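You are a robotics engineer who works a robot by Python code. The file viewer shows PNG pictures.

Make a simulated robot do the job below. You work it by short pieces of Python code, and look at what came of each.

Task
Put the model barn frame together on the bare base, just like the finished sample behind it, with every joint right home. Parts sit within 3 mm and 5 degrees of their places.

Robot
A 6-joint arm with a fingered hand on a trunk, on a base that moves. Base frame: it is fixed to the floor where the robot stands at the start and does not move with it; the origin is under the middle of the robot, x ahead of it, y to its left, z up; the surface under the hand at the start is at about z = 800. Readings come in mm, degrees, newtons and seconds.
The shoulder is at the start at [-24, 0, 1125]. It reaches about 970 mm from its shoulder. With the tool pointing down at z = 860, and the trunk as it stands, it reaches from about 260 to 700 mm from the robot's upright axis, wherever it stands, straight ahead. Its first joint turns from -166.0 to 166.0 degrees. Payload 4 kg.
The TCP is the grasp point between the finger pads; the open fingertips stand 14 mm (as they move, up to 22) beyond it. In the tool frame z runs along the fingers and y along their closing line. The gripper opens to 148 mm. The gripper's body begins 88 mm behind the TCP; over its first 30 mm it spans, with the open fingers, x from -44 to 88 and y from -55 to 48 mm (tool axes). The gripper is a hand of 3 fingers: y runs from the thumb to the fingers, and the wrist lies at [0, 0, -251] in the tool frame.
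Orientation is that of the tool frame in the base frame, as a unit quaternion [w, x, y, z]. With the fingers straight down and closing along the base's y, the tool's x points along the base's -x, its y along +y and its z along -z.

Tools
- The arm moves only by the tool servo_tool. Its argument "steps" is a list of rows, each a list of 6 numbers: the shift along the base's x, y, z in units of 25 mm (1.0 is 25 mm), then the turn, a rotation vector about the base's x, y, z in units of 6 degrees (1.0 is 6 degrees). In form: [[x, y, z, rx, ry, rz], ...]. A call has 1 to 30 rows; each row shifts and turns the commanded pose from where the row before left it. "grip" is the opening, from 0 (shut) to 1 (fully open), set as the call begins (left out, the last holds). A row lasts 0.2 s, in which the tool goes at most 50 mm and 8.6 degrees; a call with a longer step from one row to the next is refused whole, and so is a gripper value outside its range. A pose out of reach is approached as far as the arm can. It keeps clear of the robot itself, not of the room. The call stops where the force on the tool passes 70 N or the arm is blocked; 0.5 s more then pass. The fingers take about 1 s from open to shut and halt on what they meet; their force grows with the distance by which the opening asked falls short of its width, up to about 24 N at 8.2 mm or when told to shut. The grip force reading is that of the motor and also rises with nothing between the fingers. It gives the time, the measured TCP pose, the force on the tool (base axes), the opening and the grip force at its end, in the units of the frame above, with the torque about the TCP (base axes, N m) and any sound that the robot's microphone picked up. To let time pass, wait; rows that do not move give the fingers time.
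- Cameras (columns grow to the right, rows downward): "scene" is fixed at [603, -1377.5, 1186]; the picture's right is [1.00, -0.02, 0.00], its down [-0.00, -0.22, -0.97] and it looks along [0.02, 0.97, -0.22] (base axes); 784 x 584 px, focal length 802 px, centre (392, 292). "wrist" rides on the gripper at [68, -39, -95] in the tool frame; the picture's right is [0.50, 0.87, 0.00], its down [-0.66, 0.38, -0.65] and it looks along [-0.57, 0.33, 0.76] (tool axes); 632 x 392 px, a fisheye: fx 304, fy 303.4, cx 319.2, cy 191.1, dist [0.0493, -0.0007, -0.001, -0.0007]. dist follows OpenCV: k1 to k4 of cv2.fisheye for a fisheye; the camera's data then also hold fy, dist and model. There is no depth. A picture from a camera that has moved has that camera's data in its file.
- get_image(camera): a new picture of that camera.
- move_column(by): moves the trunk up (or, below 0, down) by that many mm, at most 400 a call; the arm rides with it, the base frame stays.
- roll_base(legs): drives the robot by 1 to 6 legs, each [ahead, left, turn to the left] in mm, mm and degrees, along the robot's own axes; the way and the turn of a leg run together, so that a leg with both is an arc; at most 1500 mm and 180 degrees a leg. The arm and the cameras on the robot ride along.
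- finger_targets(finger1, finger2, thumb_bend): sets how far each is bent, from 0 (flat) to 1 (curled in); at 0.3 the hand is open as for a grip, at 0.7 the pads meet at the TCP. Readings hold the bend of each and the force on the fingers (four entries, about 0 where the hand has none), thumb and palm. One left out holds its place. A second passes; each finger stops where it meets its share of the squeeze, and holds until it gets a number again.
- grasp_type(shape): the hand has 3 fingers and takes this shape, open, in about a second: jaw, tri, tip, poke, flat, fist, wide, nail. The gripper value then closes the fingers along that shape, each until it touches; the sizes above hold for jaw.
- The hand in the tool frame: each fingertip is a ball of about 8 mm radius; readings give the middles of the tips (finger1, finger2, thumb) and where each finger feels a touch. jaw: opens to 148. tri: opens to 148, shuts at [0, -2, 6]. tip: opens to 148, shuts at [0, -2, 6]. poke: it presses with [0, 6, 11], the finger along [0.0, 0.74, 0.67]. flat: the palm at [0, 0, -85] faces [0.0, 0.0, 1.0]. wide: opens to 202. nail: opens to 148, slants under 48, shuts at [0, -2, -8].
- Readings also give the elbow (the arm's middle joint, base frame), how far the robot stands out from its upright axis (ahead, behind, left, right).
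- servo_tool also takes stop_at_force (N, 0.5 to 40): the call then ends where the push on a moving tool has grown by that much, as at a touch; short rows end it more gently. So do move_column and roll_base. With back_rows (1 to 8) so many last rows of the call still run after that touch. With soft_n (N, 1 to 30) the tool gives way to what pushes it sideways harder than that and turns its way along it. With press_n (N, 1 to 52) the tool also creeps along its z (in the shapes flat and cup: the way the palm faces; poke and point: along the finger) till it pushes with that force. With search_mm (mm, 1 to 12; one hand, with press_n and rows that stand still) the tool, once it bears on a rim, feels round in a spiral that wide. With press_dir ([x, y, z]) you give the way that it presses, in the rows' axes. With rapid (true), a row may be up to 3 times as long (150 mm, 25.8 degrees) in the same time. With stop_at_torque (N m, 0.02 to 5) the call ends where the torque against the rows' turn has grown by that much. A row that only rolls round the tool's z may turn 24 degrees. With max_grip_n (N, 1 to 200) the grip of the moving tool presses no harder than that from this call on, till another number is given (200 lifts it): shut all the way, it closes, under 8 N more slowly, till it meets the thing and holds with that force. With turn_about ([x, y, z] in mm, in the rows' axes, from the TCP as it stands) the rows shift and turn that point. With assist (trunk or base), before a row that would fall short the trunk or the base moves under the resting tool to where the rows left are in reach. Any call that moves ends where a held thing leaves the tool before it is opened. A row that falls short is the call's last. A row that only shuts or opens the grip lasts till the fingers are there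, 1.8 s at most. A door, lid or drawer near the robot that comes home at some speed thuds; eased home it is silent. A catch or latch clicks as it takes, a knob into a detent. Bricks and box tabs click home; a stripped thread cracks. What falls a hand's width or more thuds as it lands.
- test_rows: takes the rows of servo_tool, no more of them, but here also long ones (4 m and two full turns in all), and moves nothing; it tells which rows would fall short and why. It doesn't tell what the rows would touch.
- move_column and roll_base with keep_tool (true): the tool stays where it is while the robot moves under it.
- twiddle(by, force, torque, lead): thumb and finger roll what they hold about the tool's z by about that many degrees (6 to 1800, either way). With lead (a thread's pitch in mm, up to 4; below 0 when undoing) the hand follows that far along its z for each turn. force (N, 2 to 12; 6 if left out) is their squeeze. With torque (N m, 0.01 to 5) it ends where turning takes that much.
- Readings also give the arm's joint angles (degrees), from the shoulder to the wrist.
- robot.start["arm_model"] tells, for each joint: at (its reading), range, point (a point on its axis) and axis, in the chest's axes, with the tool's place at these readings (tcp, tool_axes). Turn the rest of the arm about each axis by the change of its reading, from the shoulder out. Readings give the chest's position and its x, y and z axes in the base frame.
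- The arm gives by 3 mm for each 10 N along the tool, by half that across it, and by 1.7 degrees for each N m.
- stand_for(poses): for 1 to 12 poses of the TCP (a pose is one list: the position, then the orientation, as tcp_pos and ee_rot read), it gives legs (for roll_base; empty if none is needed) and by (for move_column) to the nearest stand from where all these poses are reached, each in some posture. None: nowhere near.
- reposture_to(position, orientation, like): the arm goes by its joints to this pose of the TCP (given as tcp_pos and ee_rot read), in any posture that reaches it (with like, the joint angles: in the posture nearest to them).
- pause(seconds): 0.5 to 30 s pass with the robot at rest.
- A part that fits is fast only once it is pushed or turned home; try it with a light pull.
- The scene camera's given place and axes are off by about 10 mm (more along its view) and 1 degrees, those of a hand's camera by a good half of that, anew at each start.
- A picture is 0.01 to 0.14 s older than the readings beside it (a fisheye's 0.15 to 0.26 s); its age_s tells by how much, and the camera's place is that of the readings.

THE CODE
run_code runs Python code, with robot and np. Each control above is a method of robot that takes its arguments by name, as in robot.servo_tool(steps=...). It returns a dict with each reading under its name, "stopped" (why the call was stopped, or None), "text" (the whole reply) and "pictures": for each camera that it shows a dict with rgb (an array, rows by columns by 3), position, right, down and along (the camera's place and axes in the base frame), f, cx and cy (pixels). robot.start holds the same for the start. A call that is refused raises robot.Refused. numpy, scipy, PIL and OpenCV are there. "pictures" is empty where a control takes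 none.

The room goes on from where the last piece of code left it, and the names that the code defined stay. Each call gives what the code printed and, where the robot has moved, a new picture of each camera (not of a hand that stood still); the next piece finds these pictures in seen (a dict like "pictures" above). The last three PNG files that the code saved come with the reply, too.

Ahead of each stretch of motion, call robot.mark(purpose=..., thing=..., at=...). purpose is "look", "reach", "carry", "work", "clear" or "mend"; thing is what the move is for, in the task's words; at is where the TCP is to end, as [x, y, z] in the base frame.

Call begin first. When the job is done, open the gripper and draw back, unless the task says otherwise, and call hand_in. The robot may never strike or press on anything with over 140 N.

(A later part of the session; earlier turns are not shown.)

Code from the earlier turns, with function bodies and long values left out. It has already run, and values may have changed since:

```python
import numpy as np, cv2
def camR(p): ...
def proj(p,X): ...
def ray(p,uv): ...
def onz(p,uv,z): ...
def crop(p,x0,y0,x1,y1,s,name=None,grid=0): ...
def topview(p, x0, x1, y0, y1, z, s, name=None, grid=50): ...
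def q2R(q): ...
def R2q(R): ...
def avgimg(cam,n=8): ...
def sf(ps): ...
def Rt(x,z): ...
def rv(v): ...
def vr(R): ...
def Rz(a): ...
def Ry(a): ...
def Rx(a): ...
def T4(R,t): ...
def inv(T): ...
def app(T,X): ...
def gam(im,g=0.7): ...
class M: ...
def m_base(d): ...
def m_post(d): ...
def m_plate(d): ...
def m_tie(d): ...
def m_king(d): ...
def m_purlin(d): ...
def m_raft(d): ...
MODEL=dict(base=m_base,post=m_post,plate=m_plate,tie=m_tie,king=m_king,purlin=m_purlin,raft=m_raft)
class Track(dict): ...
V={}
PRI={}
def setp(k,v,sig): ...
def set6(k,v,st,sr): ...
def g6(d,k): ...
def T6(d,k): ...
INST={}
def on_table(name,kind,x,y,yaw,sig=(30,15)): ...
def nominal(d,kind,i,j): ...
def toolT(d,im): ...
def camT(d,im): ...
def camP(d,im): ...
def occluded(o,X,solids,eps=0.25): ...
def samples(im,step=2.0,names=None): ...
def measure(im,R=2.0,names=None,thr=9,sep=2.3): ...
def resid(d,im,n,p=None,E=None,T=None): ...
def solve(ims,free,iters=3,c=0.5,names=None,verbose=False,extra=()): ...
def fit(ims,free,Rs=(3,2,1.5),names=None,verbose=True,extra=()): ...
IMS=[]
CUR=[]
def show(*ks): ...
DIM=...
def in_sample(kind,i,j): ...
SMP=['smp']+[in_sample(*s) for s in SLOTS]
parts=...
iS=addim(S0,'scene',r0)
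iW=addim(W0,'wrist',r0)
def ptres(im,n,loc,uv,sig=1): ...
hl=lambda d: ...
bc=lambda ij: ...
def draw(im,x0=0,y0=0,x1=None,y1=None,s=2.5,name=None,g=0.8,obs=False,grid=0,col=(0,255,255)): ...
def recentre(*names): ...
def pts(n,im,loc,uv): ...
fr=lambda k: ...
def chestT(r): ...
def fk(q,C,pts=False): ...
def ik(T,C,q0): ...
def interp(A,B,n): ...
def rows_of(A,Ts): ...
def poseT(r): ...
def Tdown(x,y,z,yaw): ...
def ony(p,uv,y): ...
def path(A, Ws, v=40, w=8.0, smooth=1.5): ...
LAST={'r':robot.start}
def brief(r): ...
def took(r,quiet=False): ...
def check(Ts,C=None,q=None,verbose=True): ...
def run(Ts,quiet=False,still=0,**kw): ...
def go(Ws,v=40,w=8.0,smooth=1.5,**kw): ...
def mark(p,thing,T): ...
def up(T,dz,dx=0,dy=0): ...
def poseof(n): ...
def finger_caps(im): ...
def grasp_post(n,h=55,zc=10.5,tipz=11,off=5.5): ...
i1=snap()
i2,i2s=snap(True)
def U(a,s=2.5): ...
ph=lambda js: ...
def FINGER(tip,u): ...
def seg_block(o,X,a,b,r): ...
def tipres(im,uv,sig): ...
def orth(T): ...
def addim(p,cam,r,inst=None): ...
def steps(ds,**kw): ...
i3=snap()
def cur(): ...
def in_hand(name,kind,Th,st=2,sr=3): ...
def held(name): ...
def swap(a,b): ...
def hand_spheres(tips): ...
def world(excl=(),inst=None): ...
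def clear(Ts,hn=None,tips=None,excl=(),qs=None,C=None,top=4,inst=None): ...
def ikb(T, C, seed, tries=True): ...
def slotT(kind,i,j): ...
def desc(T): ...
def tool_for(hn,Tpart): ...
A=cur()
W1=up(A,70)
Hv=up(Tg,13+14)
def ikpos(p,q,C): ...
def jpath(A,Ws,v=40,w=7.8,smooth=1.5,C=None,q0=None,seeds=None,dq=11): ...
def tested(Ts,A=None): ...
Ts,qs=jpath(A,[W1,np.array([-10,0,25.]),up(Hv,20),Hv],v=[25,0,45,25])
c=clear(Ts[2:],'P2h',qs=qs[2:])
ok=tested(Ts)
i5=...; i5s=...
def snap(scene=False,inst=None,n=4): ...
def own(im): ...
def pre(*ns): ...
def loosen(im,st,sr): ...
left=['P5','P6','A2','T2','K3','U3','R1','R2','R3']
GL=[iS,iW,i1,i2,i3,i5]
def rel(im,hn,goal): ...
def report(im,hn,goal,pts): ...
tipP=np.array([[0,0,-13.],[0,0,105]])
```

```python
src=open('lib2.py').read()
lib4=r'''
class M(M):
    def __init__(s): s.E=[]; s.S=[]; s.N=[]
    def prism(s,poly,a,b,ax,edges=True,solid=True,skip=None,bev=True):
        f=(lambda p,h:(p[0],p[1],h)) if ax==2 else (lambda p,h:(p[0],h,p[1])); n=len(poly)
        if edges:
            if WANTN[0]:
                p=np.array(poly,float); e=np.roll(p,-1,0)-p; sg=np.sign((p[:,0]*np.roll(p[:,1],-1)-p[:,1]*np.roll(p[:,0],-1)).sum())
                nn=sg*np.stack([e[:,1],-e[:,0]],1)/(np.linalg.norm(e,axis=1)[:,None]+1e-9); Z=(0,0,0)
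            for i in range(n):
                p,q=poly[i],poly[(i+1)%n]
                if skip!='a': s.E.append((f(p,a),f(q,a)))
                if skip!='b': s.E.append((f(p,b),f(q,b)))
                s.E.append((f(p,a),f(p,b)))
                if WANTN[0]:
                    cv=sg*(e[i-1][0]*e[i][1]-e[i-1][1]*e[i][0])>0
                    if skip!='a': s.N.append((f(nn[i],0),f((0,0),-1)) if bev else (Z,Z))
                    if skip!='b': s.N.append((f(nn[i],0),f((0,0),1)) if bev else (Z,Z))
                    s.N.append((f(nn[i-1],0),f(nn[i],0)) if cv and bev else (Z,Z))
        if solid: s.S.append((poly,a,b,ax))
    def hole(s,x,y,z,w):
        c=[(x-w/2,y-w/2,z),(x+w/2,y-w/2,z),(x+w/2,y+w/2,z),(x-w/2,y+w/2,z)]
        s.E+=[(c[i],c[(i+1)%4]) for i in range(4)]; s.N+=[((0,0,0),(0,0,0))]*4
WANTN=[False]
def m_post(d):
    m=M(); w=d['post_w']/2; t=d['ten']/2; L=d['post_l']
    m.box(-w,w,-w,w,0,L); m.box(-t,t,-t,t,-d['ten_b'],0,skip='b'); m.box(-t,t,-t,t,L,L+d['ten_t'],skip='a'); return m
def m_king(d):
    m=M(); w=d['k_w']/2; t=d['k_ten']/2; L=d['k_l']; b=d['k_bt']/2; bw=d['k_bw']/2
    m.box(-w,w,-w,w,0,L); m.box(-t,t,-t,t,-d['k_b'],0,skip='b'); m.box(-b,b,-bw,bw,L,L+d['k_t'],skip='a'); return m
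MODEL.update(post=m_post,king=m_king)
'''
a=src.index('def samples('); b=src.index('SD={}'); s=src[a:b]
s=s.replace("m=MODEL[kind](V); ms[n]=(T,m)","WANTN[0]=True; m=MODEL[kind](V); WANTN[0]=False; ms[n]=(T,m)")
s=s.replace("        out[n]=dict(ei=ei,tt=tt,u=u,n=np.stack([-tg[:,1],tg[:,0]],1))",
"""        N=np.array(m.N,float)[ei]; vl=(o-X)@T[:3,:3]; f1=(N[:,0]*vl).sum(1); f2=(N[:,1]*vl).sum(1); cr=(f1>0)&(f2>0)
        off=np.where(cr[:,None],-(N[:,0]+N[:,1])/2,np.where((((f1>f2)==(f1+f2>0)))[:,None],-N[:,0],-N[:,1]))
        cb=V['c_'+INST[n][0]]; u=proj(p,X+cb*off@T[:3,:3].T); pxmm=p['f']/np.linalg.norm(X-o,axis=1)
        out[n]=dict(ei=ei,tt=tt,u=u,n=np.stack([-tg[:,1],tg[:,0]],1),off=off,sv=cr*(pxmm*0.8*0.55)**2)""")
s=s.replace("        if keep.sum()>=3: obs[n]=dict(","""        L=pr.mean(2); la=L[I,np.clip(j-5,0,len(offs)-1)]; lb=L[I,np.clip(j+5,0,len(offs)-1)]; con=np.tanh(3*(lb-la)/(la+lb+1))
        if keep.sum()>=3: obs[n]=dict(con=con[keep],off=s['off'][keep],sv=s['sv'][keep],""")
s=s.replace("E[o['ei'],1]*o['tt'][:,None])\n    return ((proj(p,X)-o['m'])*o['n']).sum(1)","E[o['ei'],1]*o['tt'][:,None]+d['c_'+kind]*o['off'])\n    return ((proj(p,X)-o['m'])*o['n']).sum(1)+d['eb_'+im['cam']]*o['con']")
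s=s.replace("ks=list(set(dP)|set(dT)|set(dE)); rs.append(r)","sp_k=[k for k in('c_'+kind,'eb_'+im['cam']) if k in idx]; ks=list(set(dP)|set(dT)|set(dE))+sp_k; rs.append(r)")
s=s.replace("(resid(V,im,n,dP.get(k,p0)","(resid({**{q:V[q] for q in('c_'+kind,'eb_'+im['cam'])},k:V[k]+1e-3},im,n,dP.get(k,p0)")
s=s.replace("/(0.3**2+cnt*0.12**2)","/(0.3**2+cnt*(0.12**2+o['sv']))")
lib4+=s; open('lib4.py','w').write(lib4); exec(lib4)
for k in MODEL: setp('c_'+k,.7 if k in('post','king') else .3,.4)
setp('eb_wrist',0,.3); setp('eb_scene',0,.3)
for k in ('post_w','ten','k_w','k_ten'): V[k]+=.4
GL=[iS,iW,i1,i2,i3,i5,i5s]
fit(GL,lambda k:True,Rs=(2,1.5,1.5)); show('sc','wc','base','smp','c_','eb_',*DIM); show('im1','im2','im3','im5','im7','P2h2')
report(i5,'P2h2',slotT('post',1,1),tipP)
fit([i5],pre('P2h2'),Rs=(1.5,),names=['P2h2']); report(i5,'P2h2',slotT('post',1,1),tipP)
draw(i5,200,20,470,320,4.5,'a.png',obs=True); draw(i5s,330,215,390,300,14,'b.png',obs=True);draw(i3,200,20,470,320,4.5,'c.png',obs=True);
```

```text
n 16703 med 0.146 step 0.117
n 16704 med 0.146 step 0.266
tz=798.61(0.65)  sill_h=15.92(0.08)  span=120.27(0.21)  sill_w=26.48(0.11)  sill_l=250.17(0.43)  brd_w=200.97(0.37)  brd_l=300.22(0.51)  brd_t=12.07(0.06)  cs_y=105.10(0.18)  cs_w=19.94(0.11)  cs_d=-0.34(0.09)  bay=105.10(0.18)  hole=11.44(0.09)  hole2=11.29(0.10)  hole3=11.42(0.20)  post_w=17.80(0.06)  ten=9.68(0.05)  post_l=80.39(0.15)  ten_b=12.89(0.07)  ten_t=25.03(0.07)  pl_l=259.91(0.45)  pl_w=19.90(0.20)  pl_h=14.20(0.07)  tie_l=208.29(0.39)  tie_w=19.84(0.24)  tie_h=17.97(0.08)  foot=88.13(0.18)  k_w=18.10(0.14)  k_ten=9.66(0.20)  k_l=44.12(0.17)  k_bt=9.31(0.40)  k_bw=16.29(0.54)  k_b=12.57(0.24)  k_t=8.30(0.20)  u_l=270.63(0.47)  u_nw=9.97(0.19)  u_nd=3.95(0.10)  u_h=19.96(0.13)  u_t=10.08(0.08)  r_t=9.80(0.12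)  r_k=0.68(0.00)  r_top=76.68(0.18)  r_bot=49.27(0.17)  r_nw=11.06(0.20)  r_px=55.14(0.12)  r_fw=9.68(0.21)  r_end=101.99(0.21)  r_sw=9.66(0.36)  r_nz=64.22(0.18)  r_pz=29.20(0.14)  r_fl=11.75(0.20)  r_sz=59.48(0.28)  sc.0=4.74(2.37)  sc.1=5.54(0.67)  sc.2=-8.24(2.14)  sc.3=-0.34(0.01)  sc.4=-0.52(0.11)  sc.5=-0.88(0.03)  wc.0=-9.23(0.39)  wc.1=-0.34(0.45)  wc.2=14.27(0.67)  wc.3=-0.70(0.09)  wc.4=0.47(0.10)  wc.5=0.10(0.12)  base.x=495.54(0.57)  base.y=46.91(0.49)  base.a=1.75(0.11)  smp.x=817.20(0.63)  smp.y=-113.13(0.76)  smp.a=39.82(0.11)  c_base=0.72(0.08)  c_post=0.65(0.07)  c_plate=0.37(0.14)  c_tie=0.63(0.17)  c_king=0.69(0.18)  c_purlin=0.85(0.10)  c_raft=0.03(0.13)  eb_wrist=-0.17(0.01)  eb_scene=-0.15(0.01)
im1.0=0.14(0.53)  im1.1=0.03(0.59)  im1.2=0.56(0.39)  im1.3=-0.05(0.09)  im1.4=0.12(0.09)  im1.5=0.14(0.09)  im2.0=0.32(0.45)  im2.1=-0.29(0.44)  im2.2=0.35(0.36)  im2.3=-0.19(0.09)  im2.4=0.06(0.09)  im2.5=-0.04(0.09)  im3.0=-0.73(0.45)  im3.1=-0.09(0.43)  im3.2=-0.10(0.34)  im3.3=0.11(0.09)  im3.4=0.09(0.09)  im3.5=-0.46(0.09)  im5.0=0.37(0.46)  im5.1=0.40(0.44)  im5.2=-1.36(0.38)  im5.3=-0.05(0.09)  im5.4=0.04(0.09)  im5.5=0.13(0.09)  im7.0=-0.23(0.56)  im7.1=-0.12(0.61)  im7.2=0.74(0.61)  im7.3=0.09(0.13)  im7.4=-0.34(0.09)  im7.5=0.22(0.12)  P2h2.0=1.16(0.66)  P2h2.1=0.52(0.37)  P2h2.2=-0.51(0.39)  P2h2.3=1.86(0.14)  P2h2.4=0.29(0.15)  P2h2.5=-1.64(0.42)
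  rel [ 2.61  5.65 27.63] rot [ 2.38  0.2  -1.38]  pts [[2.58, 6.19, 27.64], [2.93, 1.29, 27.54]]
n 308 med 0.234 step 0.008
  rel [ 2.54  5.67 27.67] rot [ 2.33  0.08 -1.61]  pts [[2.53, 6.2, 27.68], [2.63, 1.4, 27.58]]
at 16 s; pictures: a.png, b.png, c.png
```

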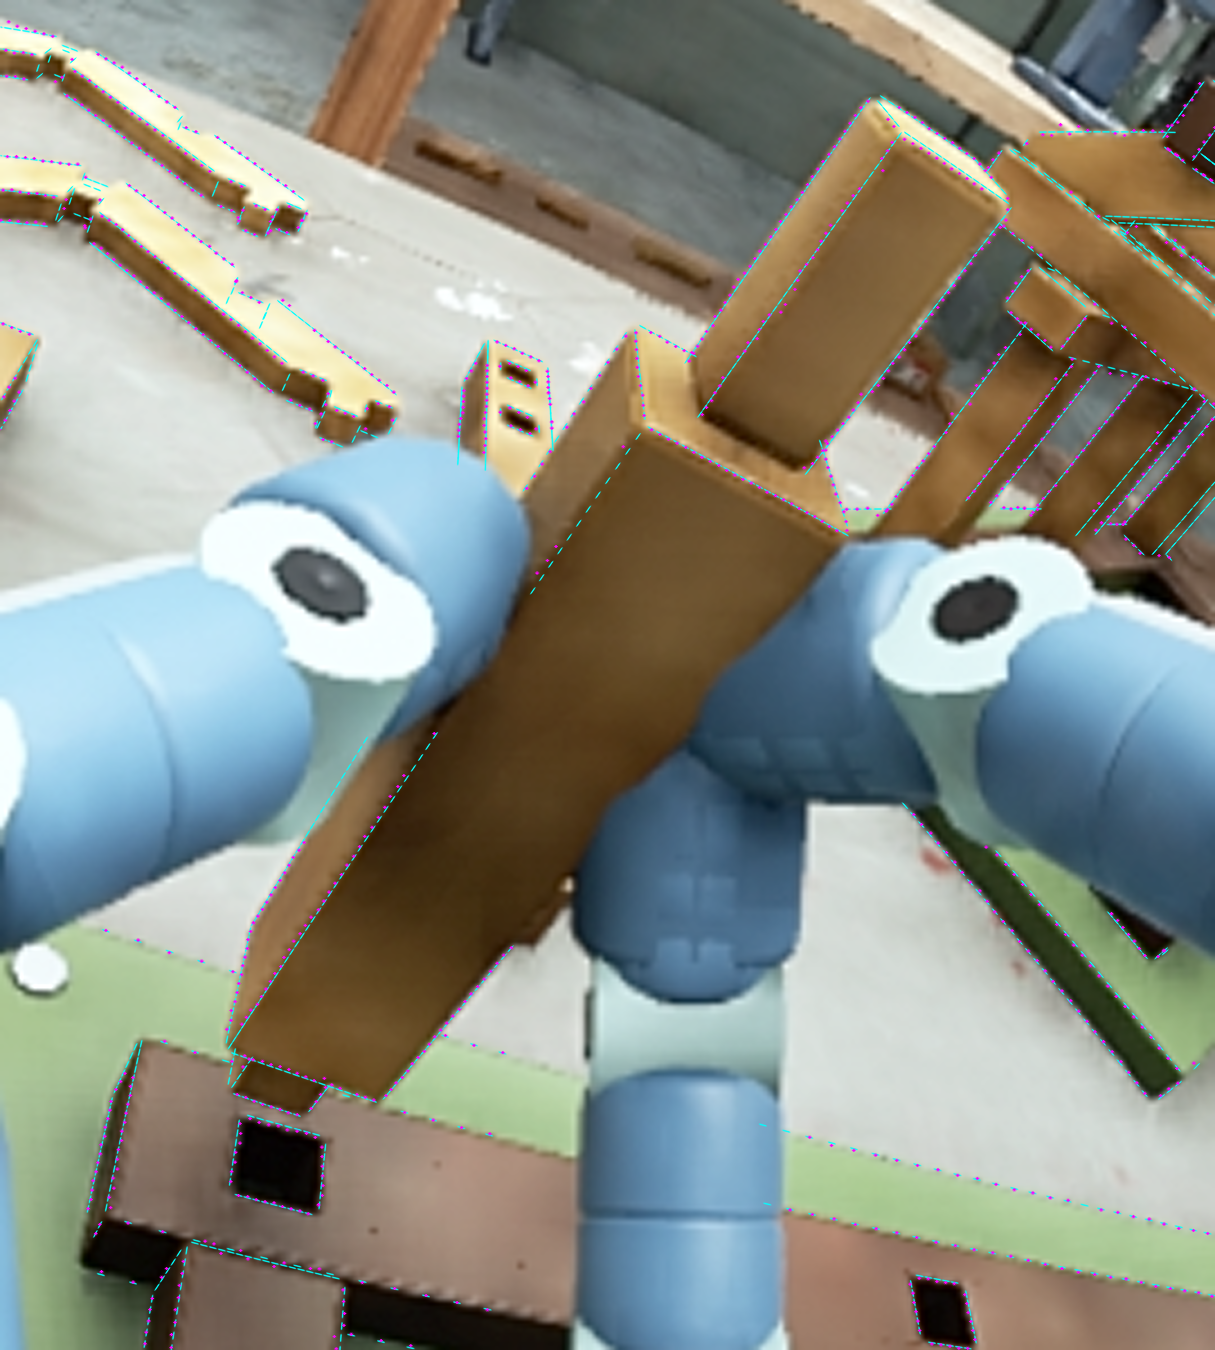

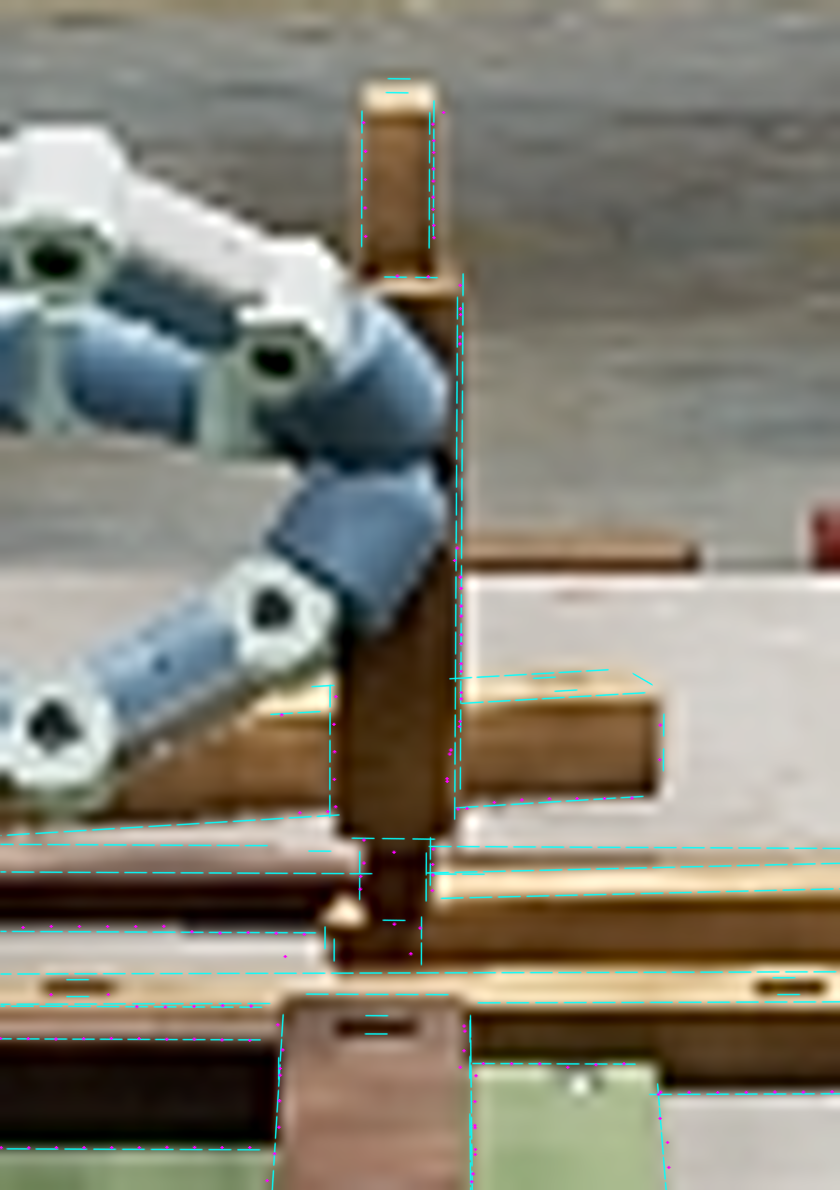

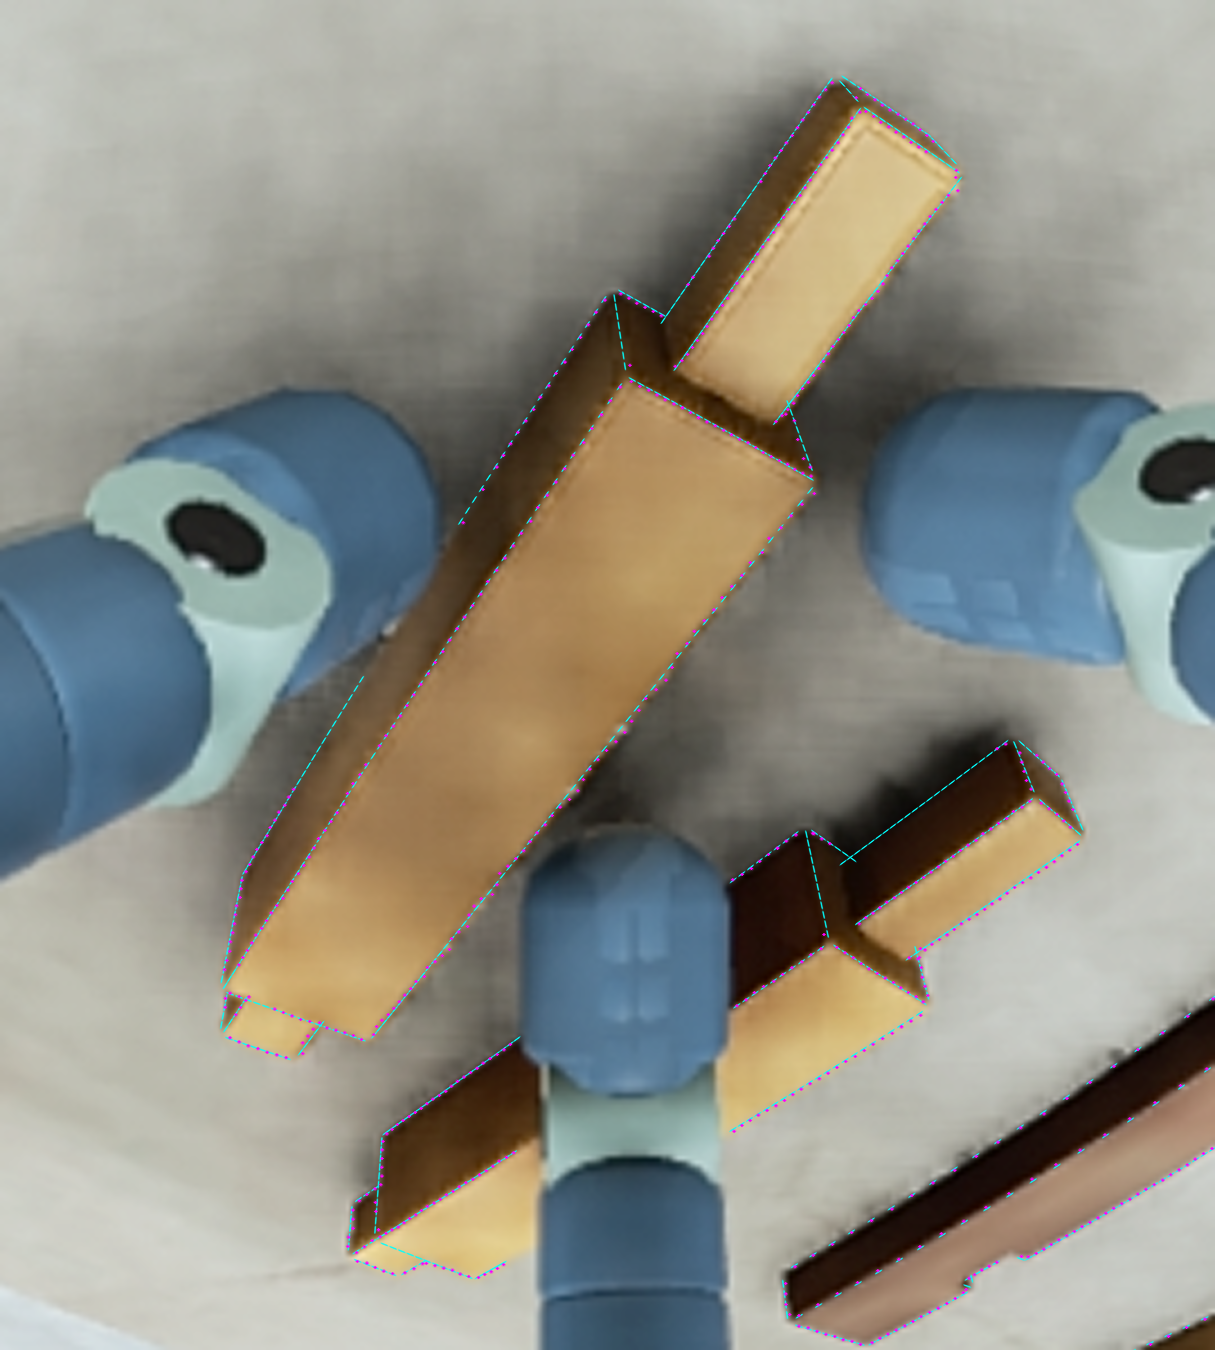

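```python
for k,v in dict(span=120,bay=105,sill_h=16,sill_l=250,brd_l=300,brd_t=12,cs_y=105,pl_l=260,tie_l=208,foot=88,u_l=270,r_px=55,post_l=80,ten_b=13,ten_t=25,pl_h=14,tie_h=18,k_l=44).items(): setp(k,v,.08)
fit(GL,lambda k:True,Rs=(1.5,)); show('wc','base','tz','post_','ten','c_post'); report(i5,'P2h2',slotT('post',1,1),tipP)
NH=[0]
def rehold(hn):
    NH[0]+=1; n=hn.split('h')[0]+'h%d_'%NH[0]; in_hand(n,INST[hn][0],held(hn)); swap(hn,n); return n
def correct(im,hn,goal,via=None,v=12,w=3,**kw):
    Tt=toolT(V,im); B=goal@inv(held(hn)); Ws=([] if via is None else [via@inv(held(hn))])+[B]
    Ts=path(Tt,Ws,v=v,w=w,smooth=1.0)
    return took(robot.servo_tool(steps=rows_of(Tt,Ts),**kw))
def look(hn,goal,pts,scene=True,stat=None,Rs=(4,2.5,1.5),hR=(5,3,2,1.5)):
    hn=rehold(hn); a,b=snap(True); loosen(a,1.5,.4)
    stat=stat or [n for n in CUR if n!=hn]
    fit([a],own(a),Rs=Rs,names=stat); fit([a],pre(hn),Rs=hR,names=[hn]); X=report(a,hn,goal,pts)
    if scene: fit([a,b],pre(hn),Rs=(1.5,),names=[hn]); X=report(a,hn,goal,pts)
    show('im%d'%a['id']); print('  in hand',desc(held(hn)))
    return hn,a,b,X
G=slotT('post',1,1); mark('carry','post',tool_for('P2h2',up(G,16)))
r=correct(i5,'P2h2',up(G,16))
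hn,a,b,X=look('P2h2',G,tipP)
draw(a,200,20,470,320,4.5,'a.png'); draw(b,330,215,390,300,14,'b.png');
```

```text
n 16685 med 0.152 step 0.092
tz=798.71(0.61)  post_w=17.74(0.05)  ten=9.62(0.05)  post_l=80.12(0.05)  wc.0=-9.20(0.39)  wc.1=-0.40(0.45)  wc.2=14.47(0.64)  wc.3=-0.71(0.09)  wc.4=0.47(0.10)  wc.5=0.11(0.12)  base.x=495.57(0.57)  base.y=46.65(0.36)  base.a=1.76(0.11)  c_post=0.58(0.06)
  rel [ 2.64  5.69 27.74] rot [ 2.37  0.19 -1.36]  pts [[2.6, 6.23, 27.75], [2.94, 1.36, 27.65]]
t 16.3 stop None tcp [546.8, 145.1, 899.6] F [-0.8, -0.5, -0.3] Tq [-0.01, -0.01, 0.01] grip 20.5 24.4
n 2184 med 0.172 step 0.001
n 281 med 0.238 step 0.004
  rel [ 1.01 -1.14 16.31] rot [-0.04 -0.46 -0.67]  pts [[1.12, -1.15, 16.32], [0.17, -1.07, 16.31]]
n 340 med 0.271 step 0.041
  rel [ 0.85 -1.09 16.31] rot [ 0.02 -0.28 -0.74]  pts [[0.91, -1.09, 16.31], [0.34, -1.12, 16.31]]
im9.0=-0.40(0.04)  im9.1=-0.68(0.04)  im9.2=-0.21(0.03)  im9.3=-0.36(0.01)  im9.4=0.10(0.01)  im9.5=0.28(0.01)
  in hand [-56.51  -4.74   7.59] rot [126.93   0.37 125.32]
at 16 s; pictures: scene, wrist, a.png, b.png
```

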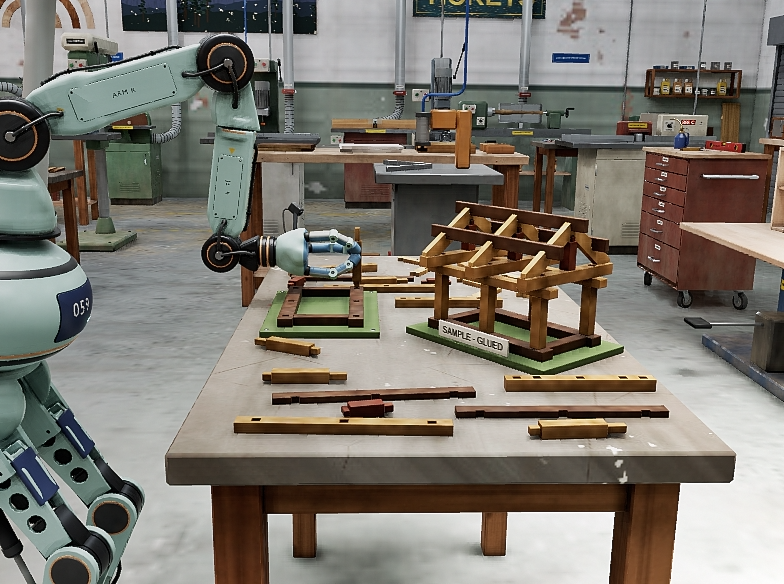

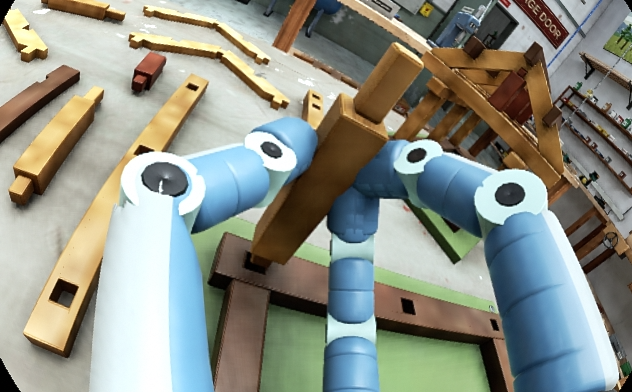

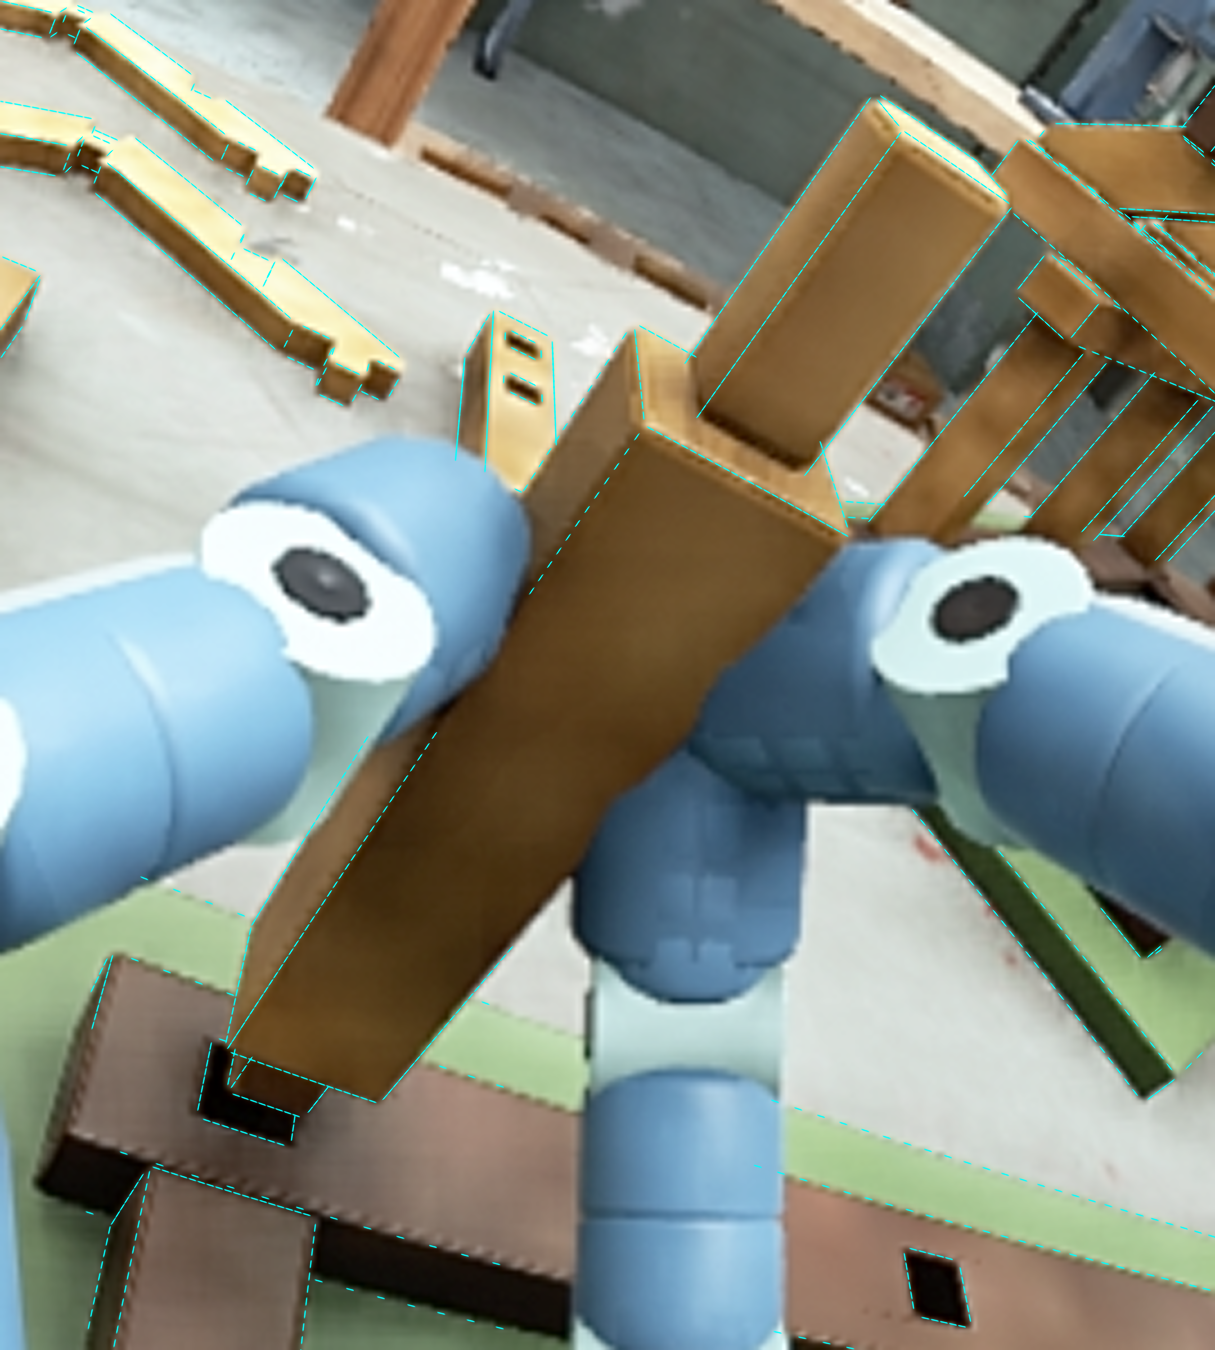

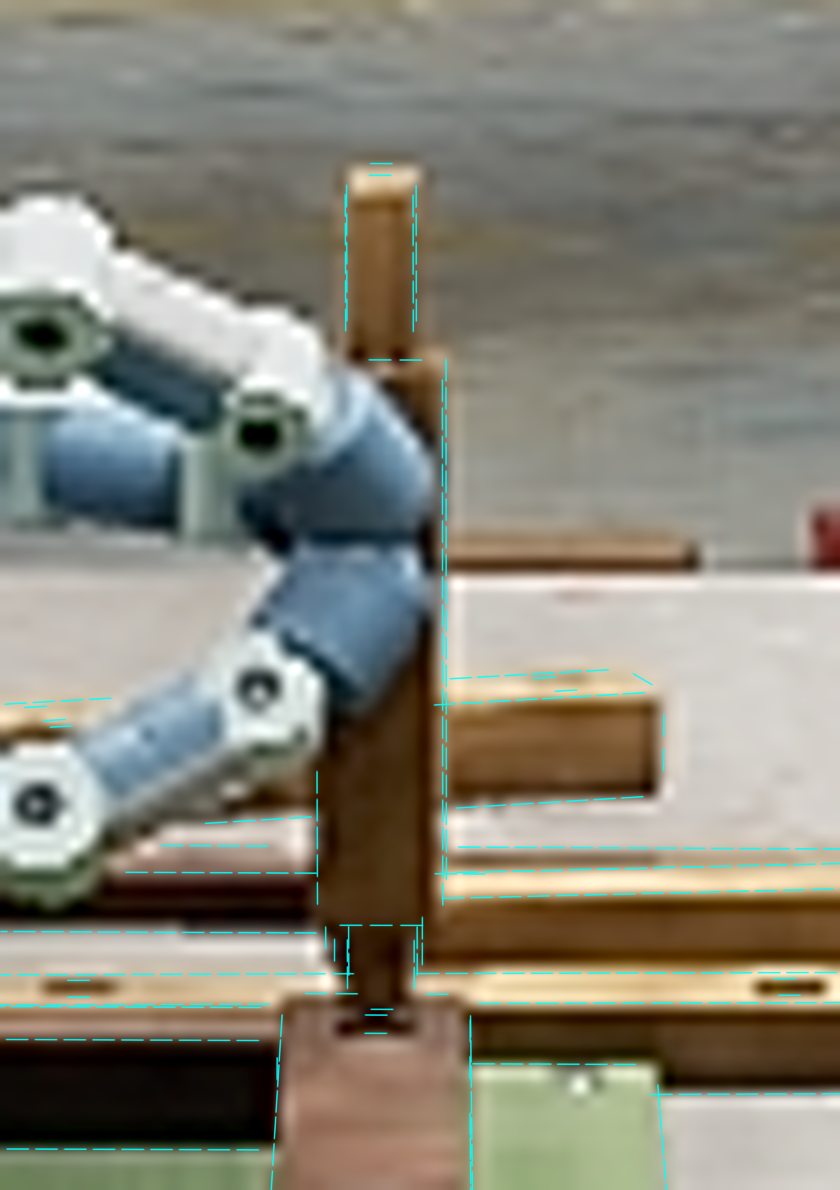

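```python
r=correct(a,hn,up(G,14.2))
hn,a,b,X=look(hn,G,tipP)
draw(a,220,210,330,310,10,'a.png');
```

```text
t 17.0 stop None tcp [546.8, 147.2, 896.7] F [-0.7, -0.5, 0.0] Tq [-0.03, -0.02, -0.03] grip 20.5 23.5
n 2214 med 0.17 step 0.002
n 283 med 0.235 step 0.005
  rel [ 0.23 -0.87 14.15] rot [-0.11 -0.4  -0.26]  pts [[0.32, -0.89, 14.15], [-0.52, -0.67, 14.15]]
n 338 med 0.217 step 0.03
  rel [ 0.09 -0.83 14.14] rot [-0.05 -0.21 -0.25]  pts [[0.14, -0.84, 14.14], [-0.3, -0.74, 14.14]]
im11.0=0.30(0.05)  im11.1=0.86(0.04)  im11.2=-0.94(0.03)  im11.3=-0.32(0.01)  im11.4=0.12(0.01)  im11.5=0.14(0.01)
  in hand [-56.53  -4.71   7.65] rot [126.92   0.32 125.39]
at 17 s; pictures: scene, wrist, a.png
```

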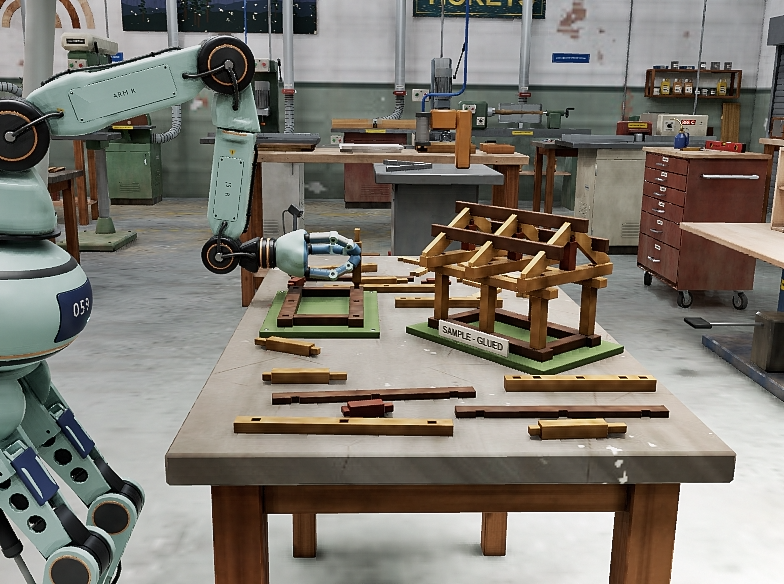

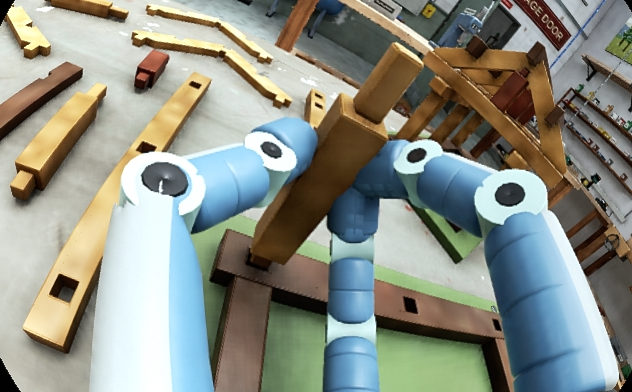

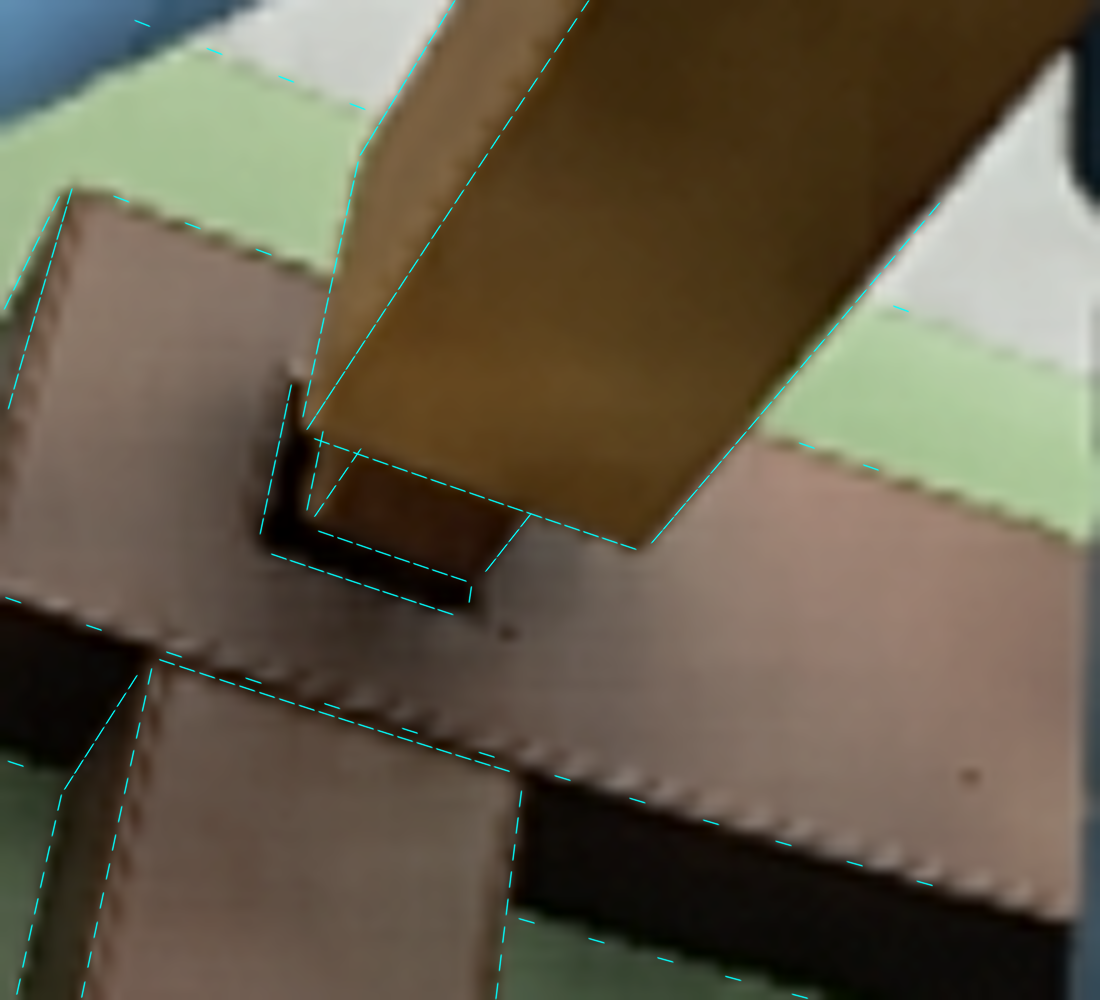

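```python
mark('work','post',tool_for(hn,G))
r=steps([[-.1,.85,0]]+[[0,0,-1.5]]*11,stop_at_force=5); print(r['text'])
hn,a,b,X=look(hn,G,tipP)
draw(a,220,210,330,310,10,'a.png');
```

```text
t 19.9 stop stopped in row 12: the force on the tool changed by as much as was asked; the commanded pose now lies on the row's line, as far along as the tool got tcp [545.3, 148.1, 886.0] F [0.2, 0.2, 1.1] Tq [0.05, -0.01, 0.01] grip 20.5 23.9
time_s: 19.9
tcp_pos: [545.3, 148.1, 886.0]
ee_rot: [-0.025, 0.71, 0.015, 0.703]
force: [0.2, 0.2, 1.1]
wrist_torque: [0.05, -0.01, 0.01]
grip_width: 20.5
finger_force: 23.9
shape: jaw
bend: [0.71, 0.71, 0.63]
finger forces: [0.0, 0.0, 0.0, 0.0, 23.7, 0.1]
fingertips: [[5.3, 7.9, 1.7], [-4.5, 8.3, 1.5], [0.3, -20.1, 5.6]]
touch: [-, -, [-0.2, -14.6, 5.0]]
joint angles: [-21.1, 60.4, 0.0, 121.1, 18.0, -98.5, 90.8]
elbow: [311.6, 125.4, 1234.8]
joints allow a turn about the tool's z of: [80.0, -260.0]
trunk travel left (down, up): [-275.0, 42.0]
robot x, y, heading: [1.2, 0.9, 0.1]
stands out: [561.0, 278.0, 350.0, 260.0]
chest position: [-55.1, 0.7, 1130.0]
chest axes: [[0.9912, 0.0, -0.1322], [0.0, 1.0, 0.0], [0.1322, 0.0, 0.9912]]
stopped in row 12: the force on the tool changed by as much as was asked; the commanded pose now lies on the row's line, as far along as the tool got
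n 2422 med 0.189 step 0.002
n 251 med 0.241 step 0.002
  rel [-0.15  0.2   0.16] rot [-0.26 -0.18  0.21]  pts [[-0.11, 0.14, 0.16], [-0.47, 0.68, 0.15]]
n 304 med 0.185 step 0.01
  rel [-0.26  0.24  0.19] rot [-0.31 -0.33 -0.03]  pts [[-0.19, 0.17, 0.19], [-0.86, 0.81, 0.19]]
im13.0=-1.77(0.04)  im13.1=0.56(0.03)  im13.2=-0.16(0.03)  im13.3=-0.09(0.01)  im13.4=0.05(0.01)  im13.5=0.17(0.01)
  in hand [-56.23  -4.59   7.5 ] rot [126.82   0.07 125.12]
at 20 s; pictures: scene, wrist, a.png
```

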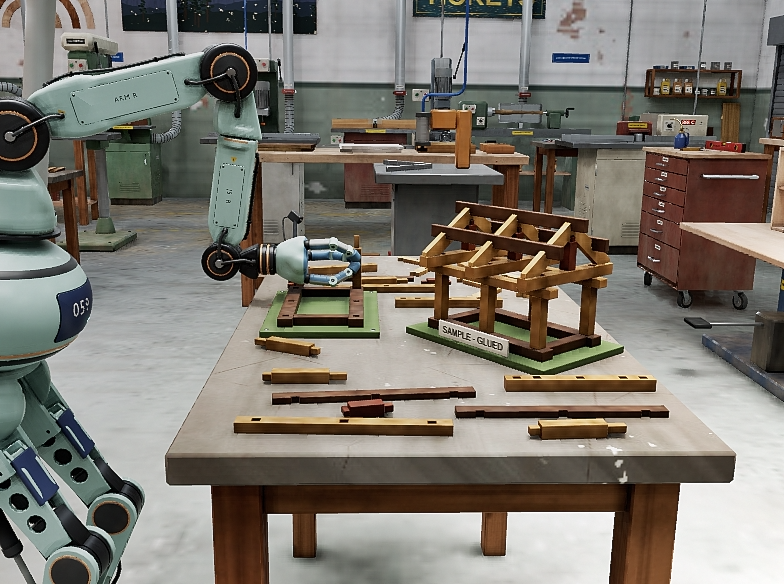

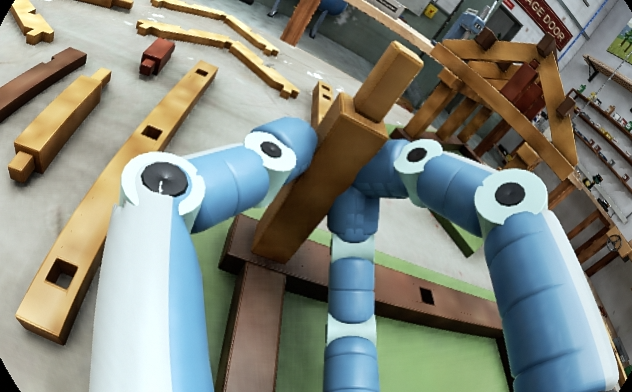

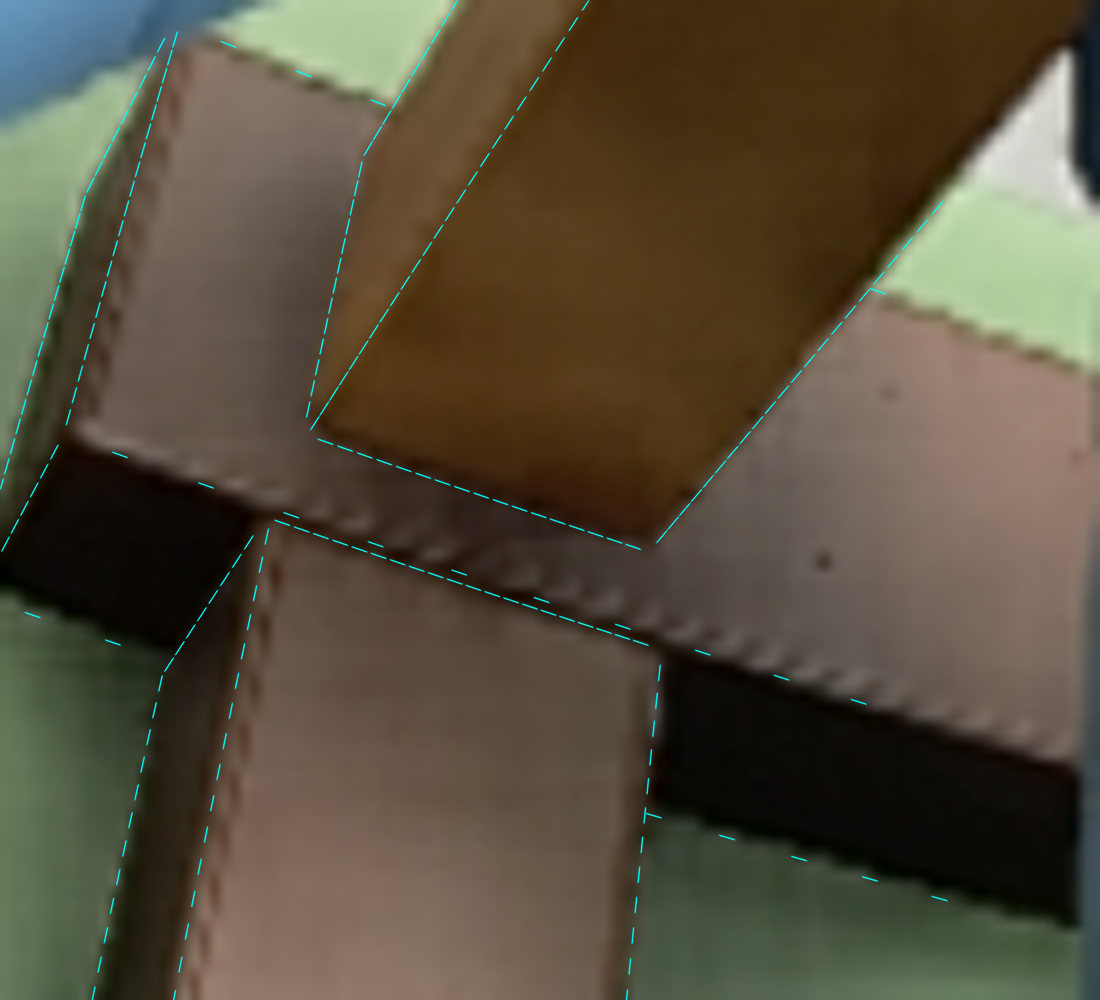

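```python
r=steps([[0,0,-1.2]]*3+[[0,0,0]]*2); print(r['text'].split('grip_width')[0])
hn,a,b,X=look(hn,G,tipP,scene=False)
r=steps([[0,0,1.6]]*3+[[0,0,0]]*2); print(r['text'].split('grip_width')[0])
hn,a,b,X=look(hn,G,tipP,scene=False)
```

```text
t 20.9 stop None tcp [544.8, 148.0, 885.6] F [1.6, -0.7, 8.9] Tq [0.09, -0.08, -0.04] grip 20.4 24.3
time_s: 20.9
tcp_pos: [544.8, 148.0, 885.6]
ee_rot: [-0.024, 0.708, 0.013, 0.706]
force: [1.6, -0.7, 8.9]
mean force: [1.42, -0.47, 8.45]
wrist_torque: [0.09, -0.08, -0.04]

n 2652 med 0.188 step 0.004
n 255 med 0.229 step 0.005
  rel [-0.39  0.21  0.17] rot [-0.03 -0.53  0.  ]  pts [[-0.27, 0.2, 0.17], [-1.36, 0.27, 0.16]]
im15.0=-1.95(0.04)  im15.1=0.53(0.03)  im15.2=-0.20(0.03)  im15.3=-0.02(0.01)  im15.4=0.06(0.01)  im15.5=0.26(0.01)
  in hand [-55.89  -4.69   7.69] rot [126.82   0.17 125.35]
t 22.0 stop None tcp [544.0, 148.3, 885.2] F [-0.1, 0.2, -0.7] Tq [-0.03, -0.01, 0.01] grip 20.4 23.8
time_s: 22.0
tcp_pos: [544.0, 148.3, 885.2]
ee_rot: [-0.023, 0.71, 0.015, 0.704]
force: [-0.1, 0.2, -0.7]
mean force: [0.32, -0.36, -0.31]
wrist_torque: [-0.03, -0.01, 0.01]

n 2268 med 0.184 step 0.002
n 256 med 0.263 step 0.006
  rel [ 0.18 -0.39  1.95] rot [-0.58 -1.42  0.88]  pts [[0.5, -0.52, 1.95], [-2.44, 0.64, 1.91]]
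im17.0=-0.85(0.04)  im17.1=-0.01(0.03)  im17.2=0.10(0.03)  im17.3=-0.02(0.01)  im17.4=0.03(0.01)  im17.5=0.23(0.01)
  in hand [-56.33  -4.16   9.26] rot [128.41  -1.23 124.18]
at 22 s; pictures: scene, wrist
```

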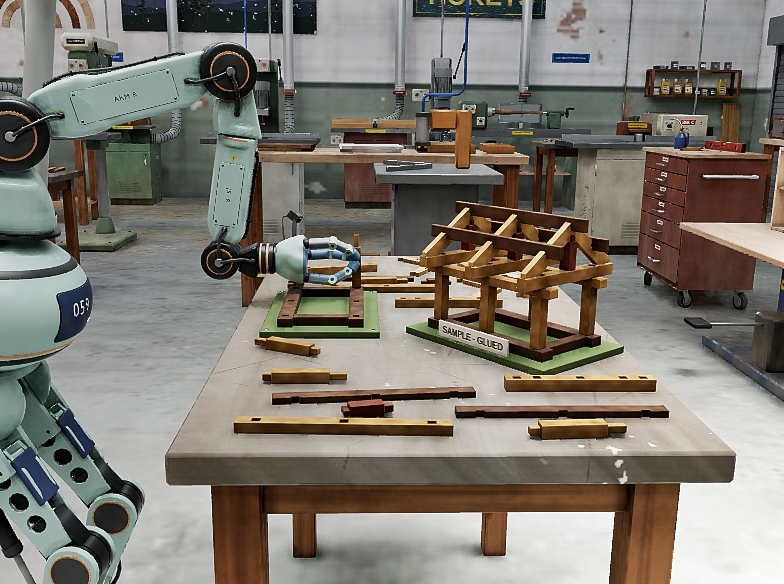

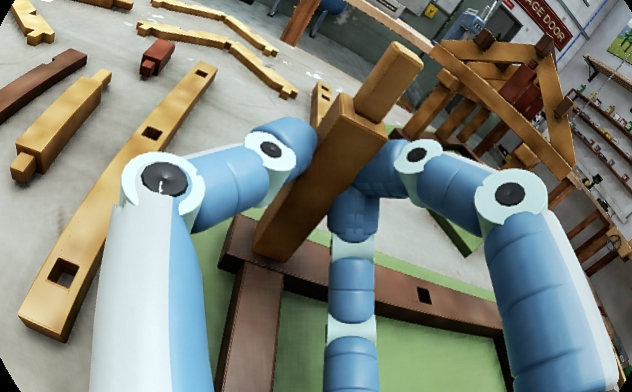

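```python
r=steps([[0,0,-1.2]]*4,stop_at_force=3)
def place(hn,kind,i,j,T=None):
    n=f'B{kind}{i}{j}'; set6(n,np.zeros(6) if T is None else np.r_[T[:3,3],vr(T[:3,:3])],.8,1.0)
    INST[n]=(kind,lambda d,im=None: INST['base'][1](d)@nominal(d,kind,i,j)@T6(d,n)); swap(hn,n); return n
TIPS=lambda r,rt=None:[[.866*r,.5*r,6],[-.866*r,.5*r,6],[0,-(rt or r),6]]
def grasp_post(n,h=56,z=816.3,off=5.8):
    T=poseof(n); a=V[n+'.a']; c=app(T,[0,0,h]); G=Tdown(c[0],c[1],z,a); G[:3,3]+=G[:3,1]*off; return G
def back(T,d,dz=0): T=T.copy(); T[:3,3]+=-d*T[:3,2]+[0,0,dz]; return T
A=cur(); mark('clear','post',back(A,40,10))
r=steps([[0,0,0]],grip=0.28); print(r['fingertips'])
n=place(hn,'post',1,1)
Gp=grasp_post('P3'); Hp=up(Gp,55)
Ts,qs=jpath(A,[back(A,22,2),back(A,55,35),np.array([0,0,25.]),up(Hp,20),Hp],v=[15,30,0,45,25])
c=clear(Ts,qs=qs,tips=TIPS(29)); ok=tested(Ts)
```

```text
t 23.2 stop stopped in row 4: the force on the tool changed by as much as was asked; the commanded pose now lies on the row's line, as far along as the tool got tcp [545.3, 147.5, 884.4] F [-0.2, 0.3, 0.9] Tq [-0.01, -0.02, -0.01] grip 20.4 24.0
t 24.5 stop None tcp [545.2, 147.5, 884.2] F [-0.6, 0.4, 0.5] Tq [-0.01, 0.0, 0.01] grip 42.2 0.1
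[[23.5, 14.5, 6.1], [-24.2, 14.3, 5.9], [0.5, -29.6, 5.7]]
  rows 21 min [ -24.   22.    0.   74.    5. -103.   53.] max [ 31.  60.   0. 141.  21.  52.  93.] end [31. 49.  0. 74.  5. 51. 53.]
  clear: Bpost11-f22 0.7 @0, base-f21 10.1 @0, table-f20 27.5 @0, P3-f22 40.7 @20
  test: every row is in reach
at 25 s; pictures: scene, wrist
```

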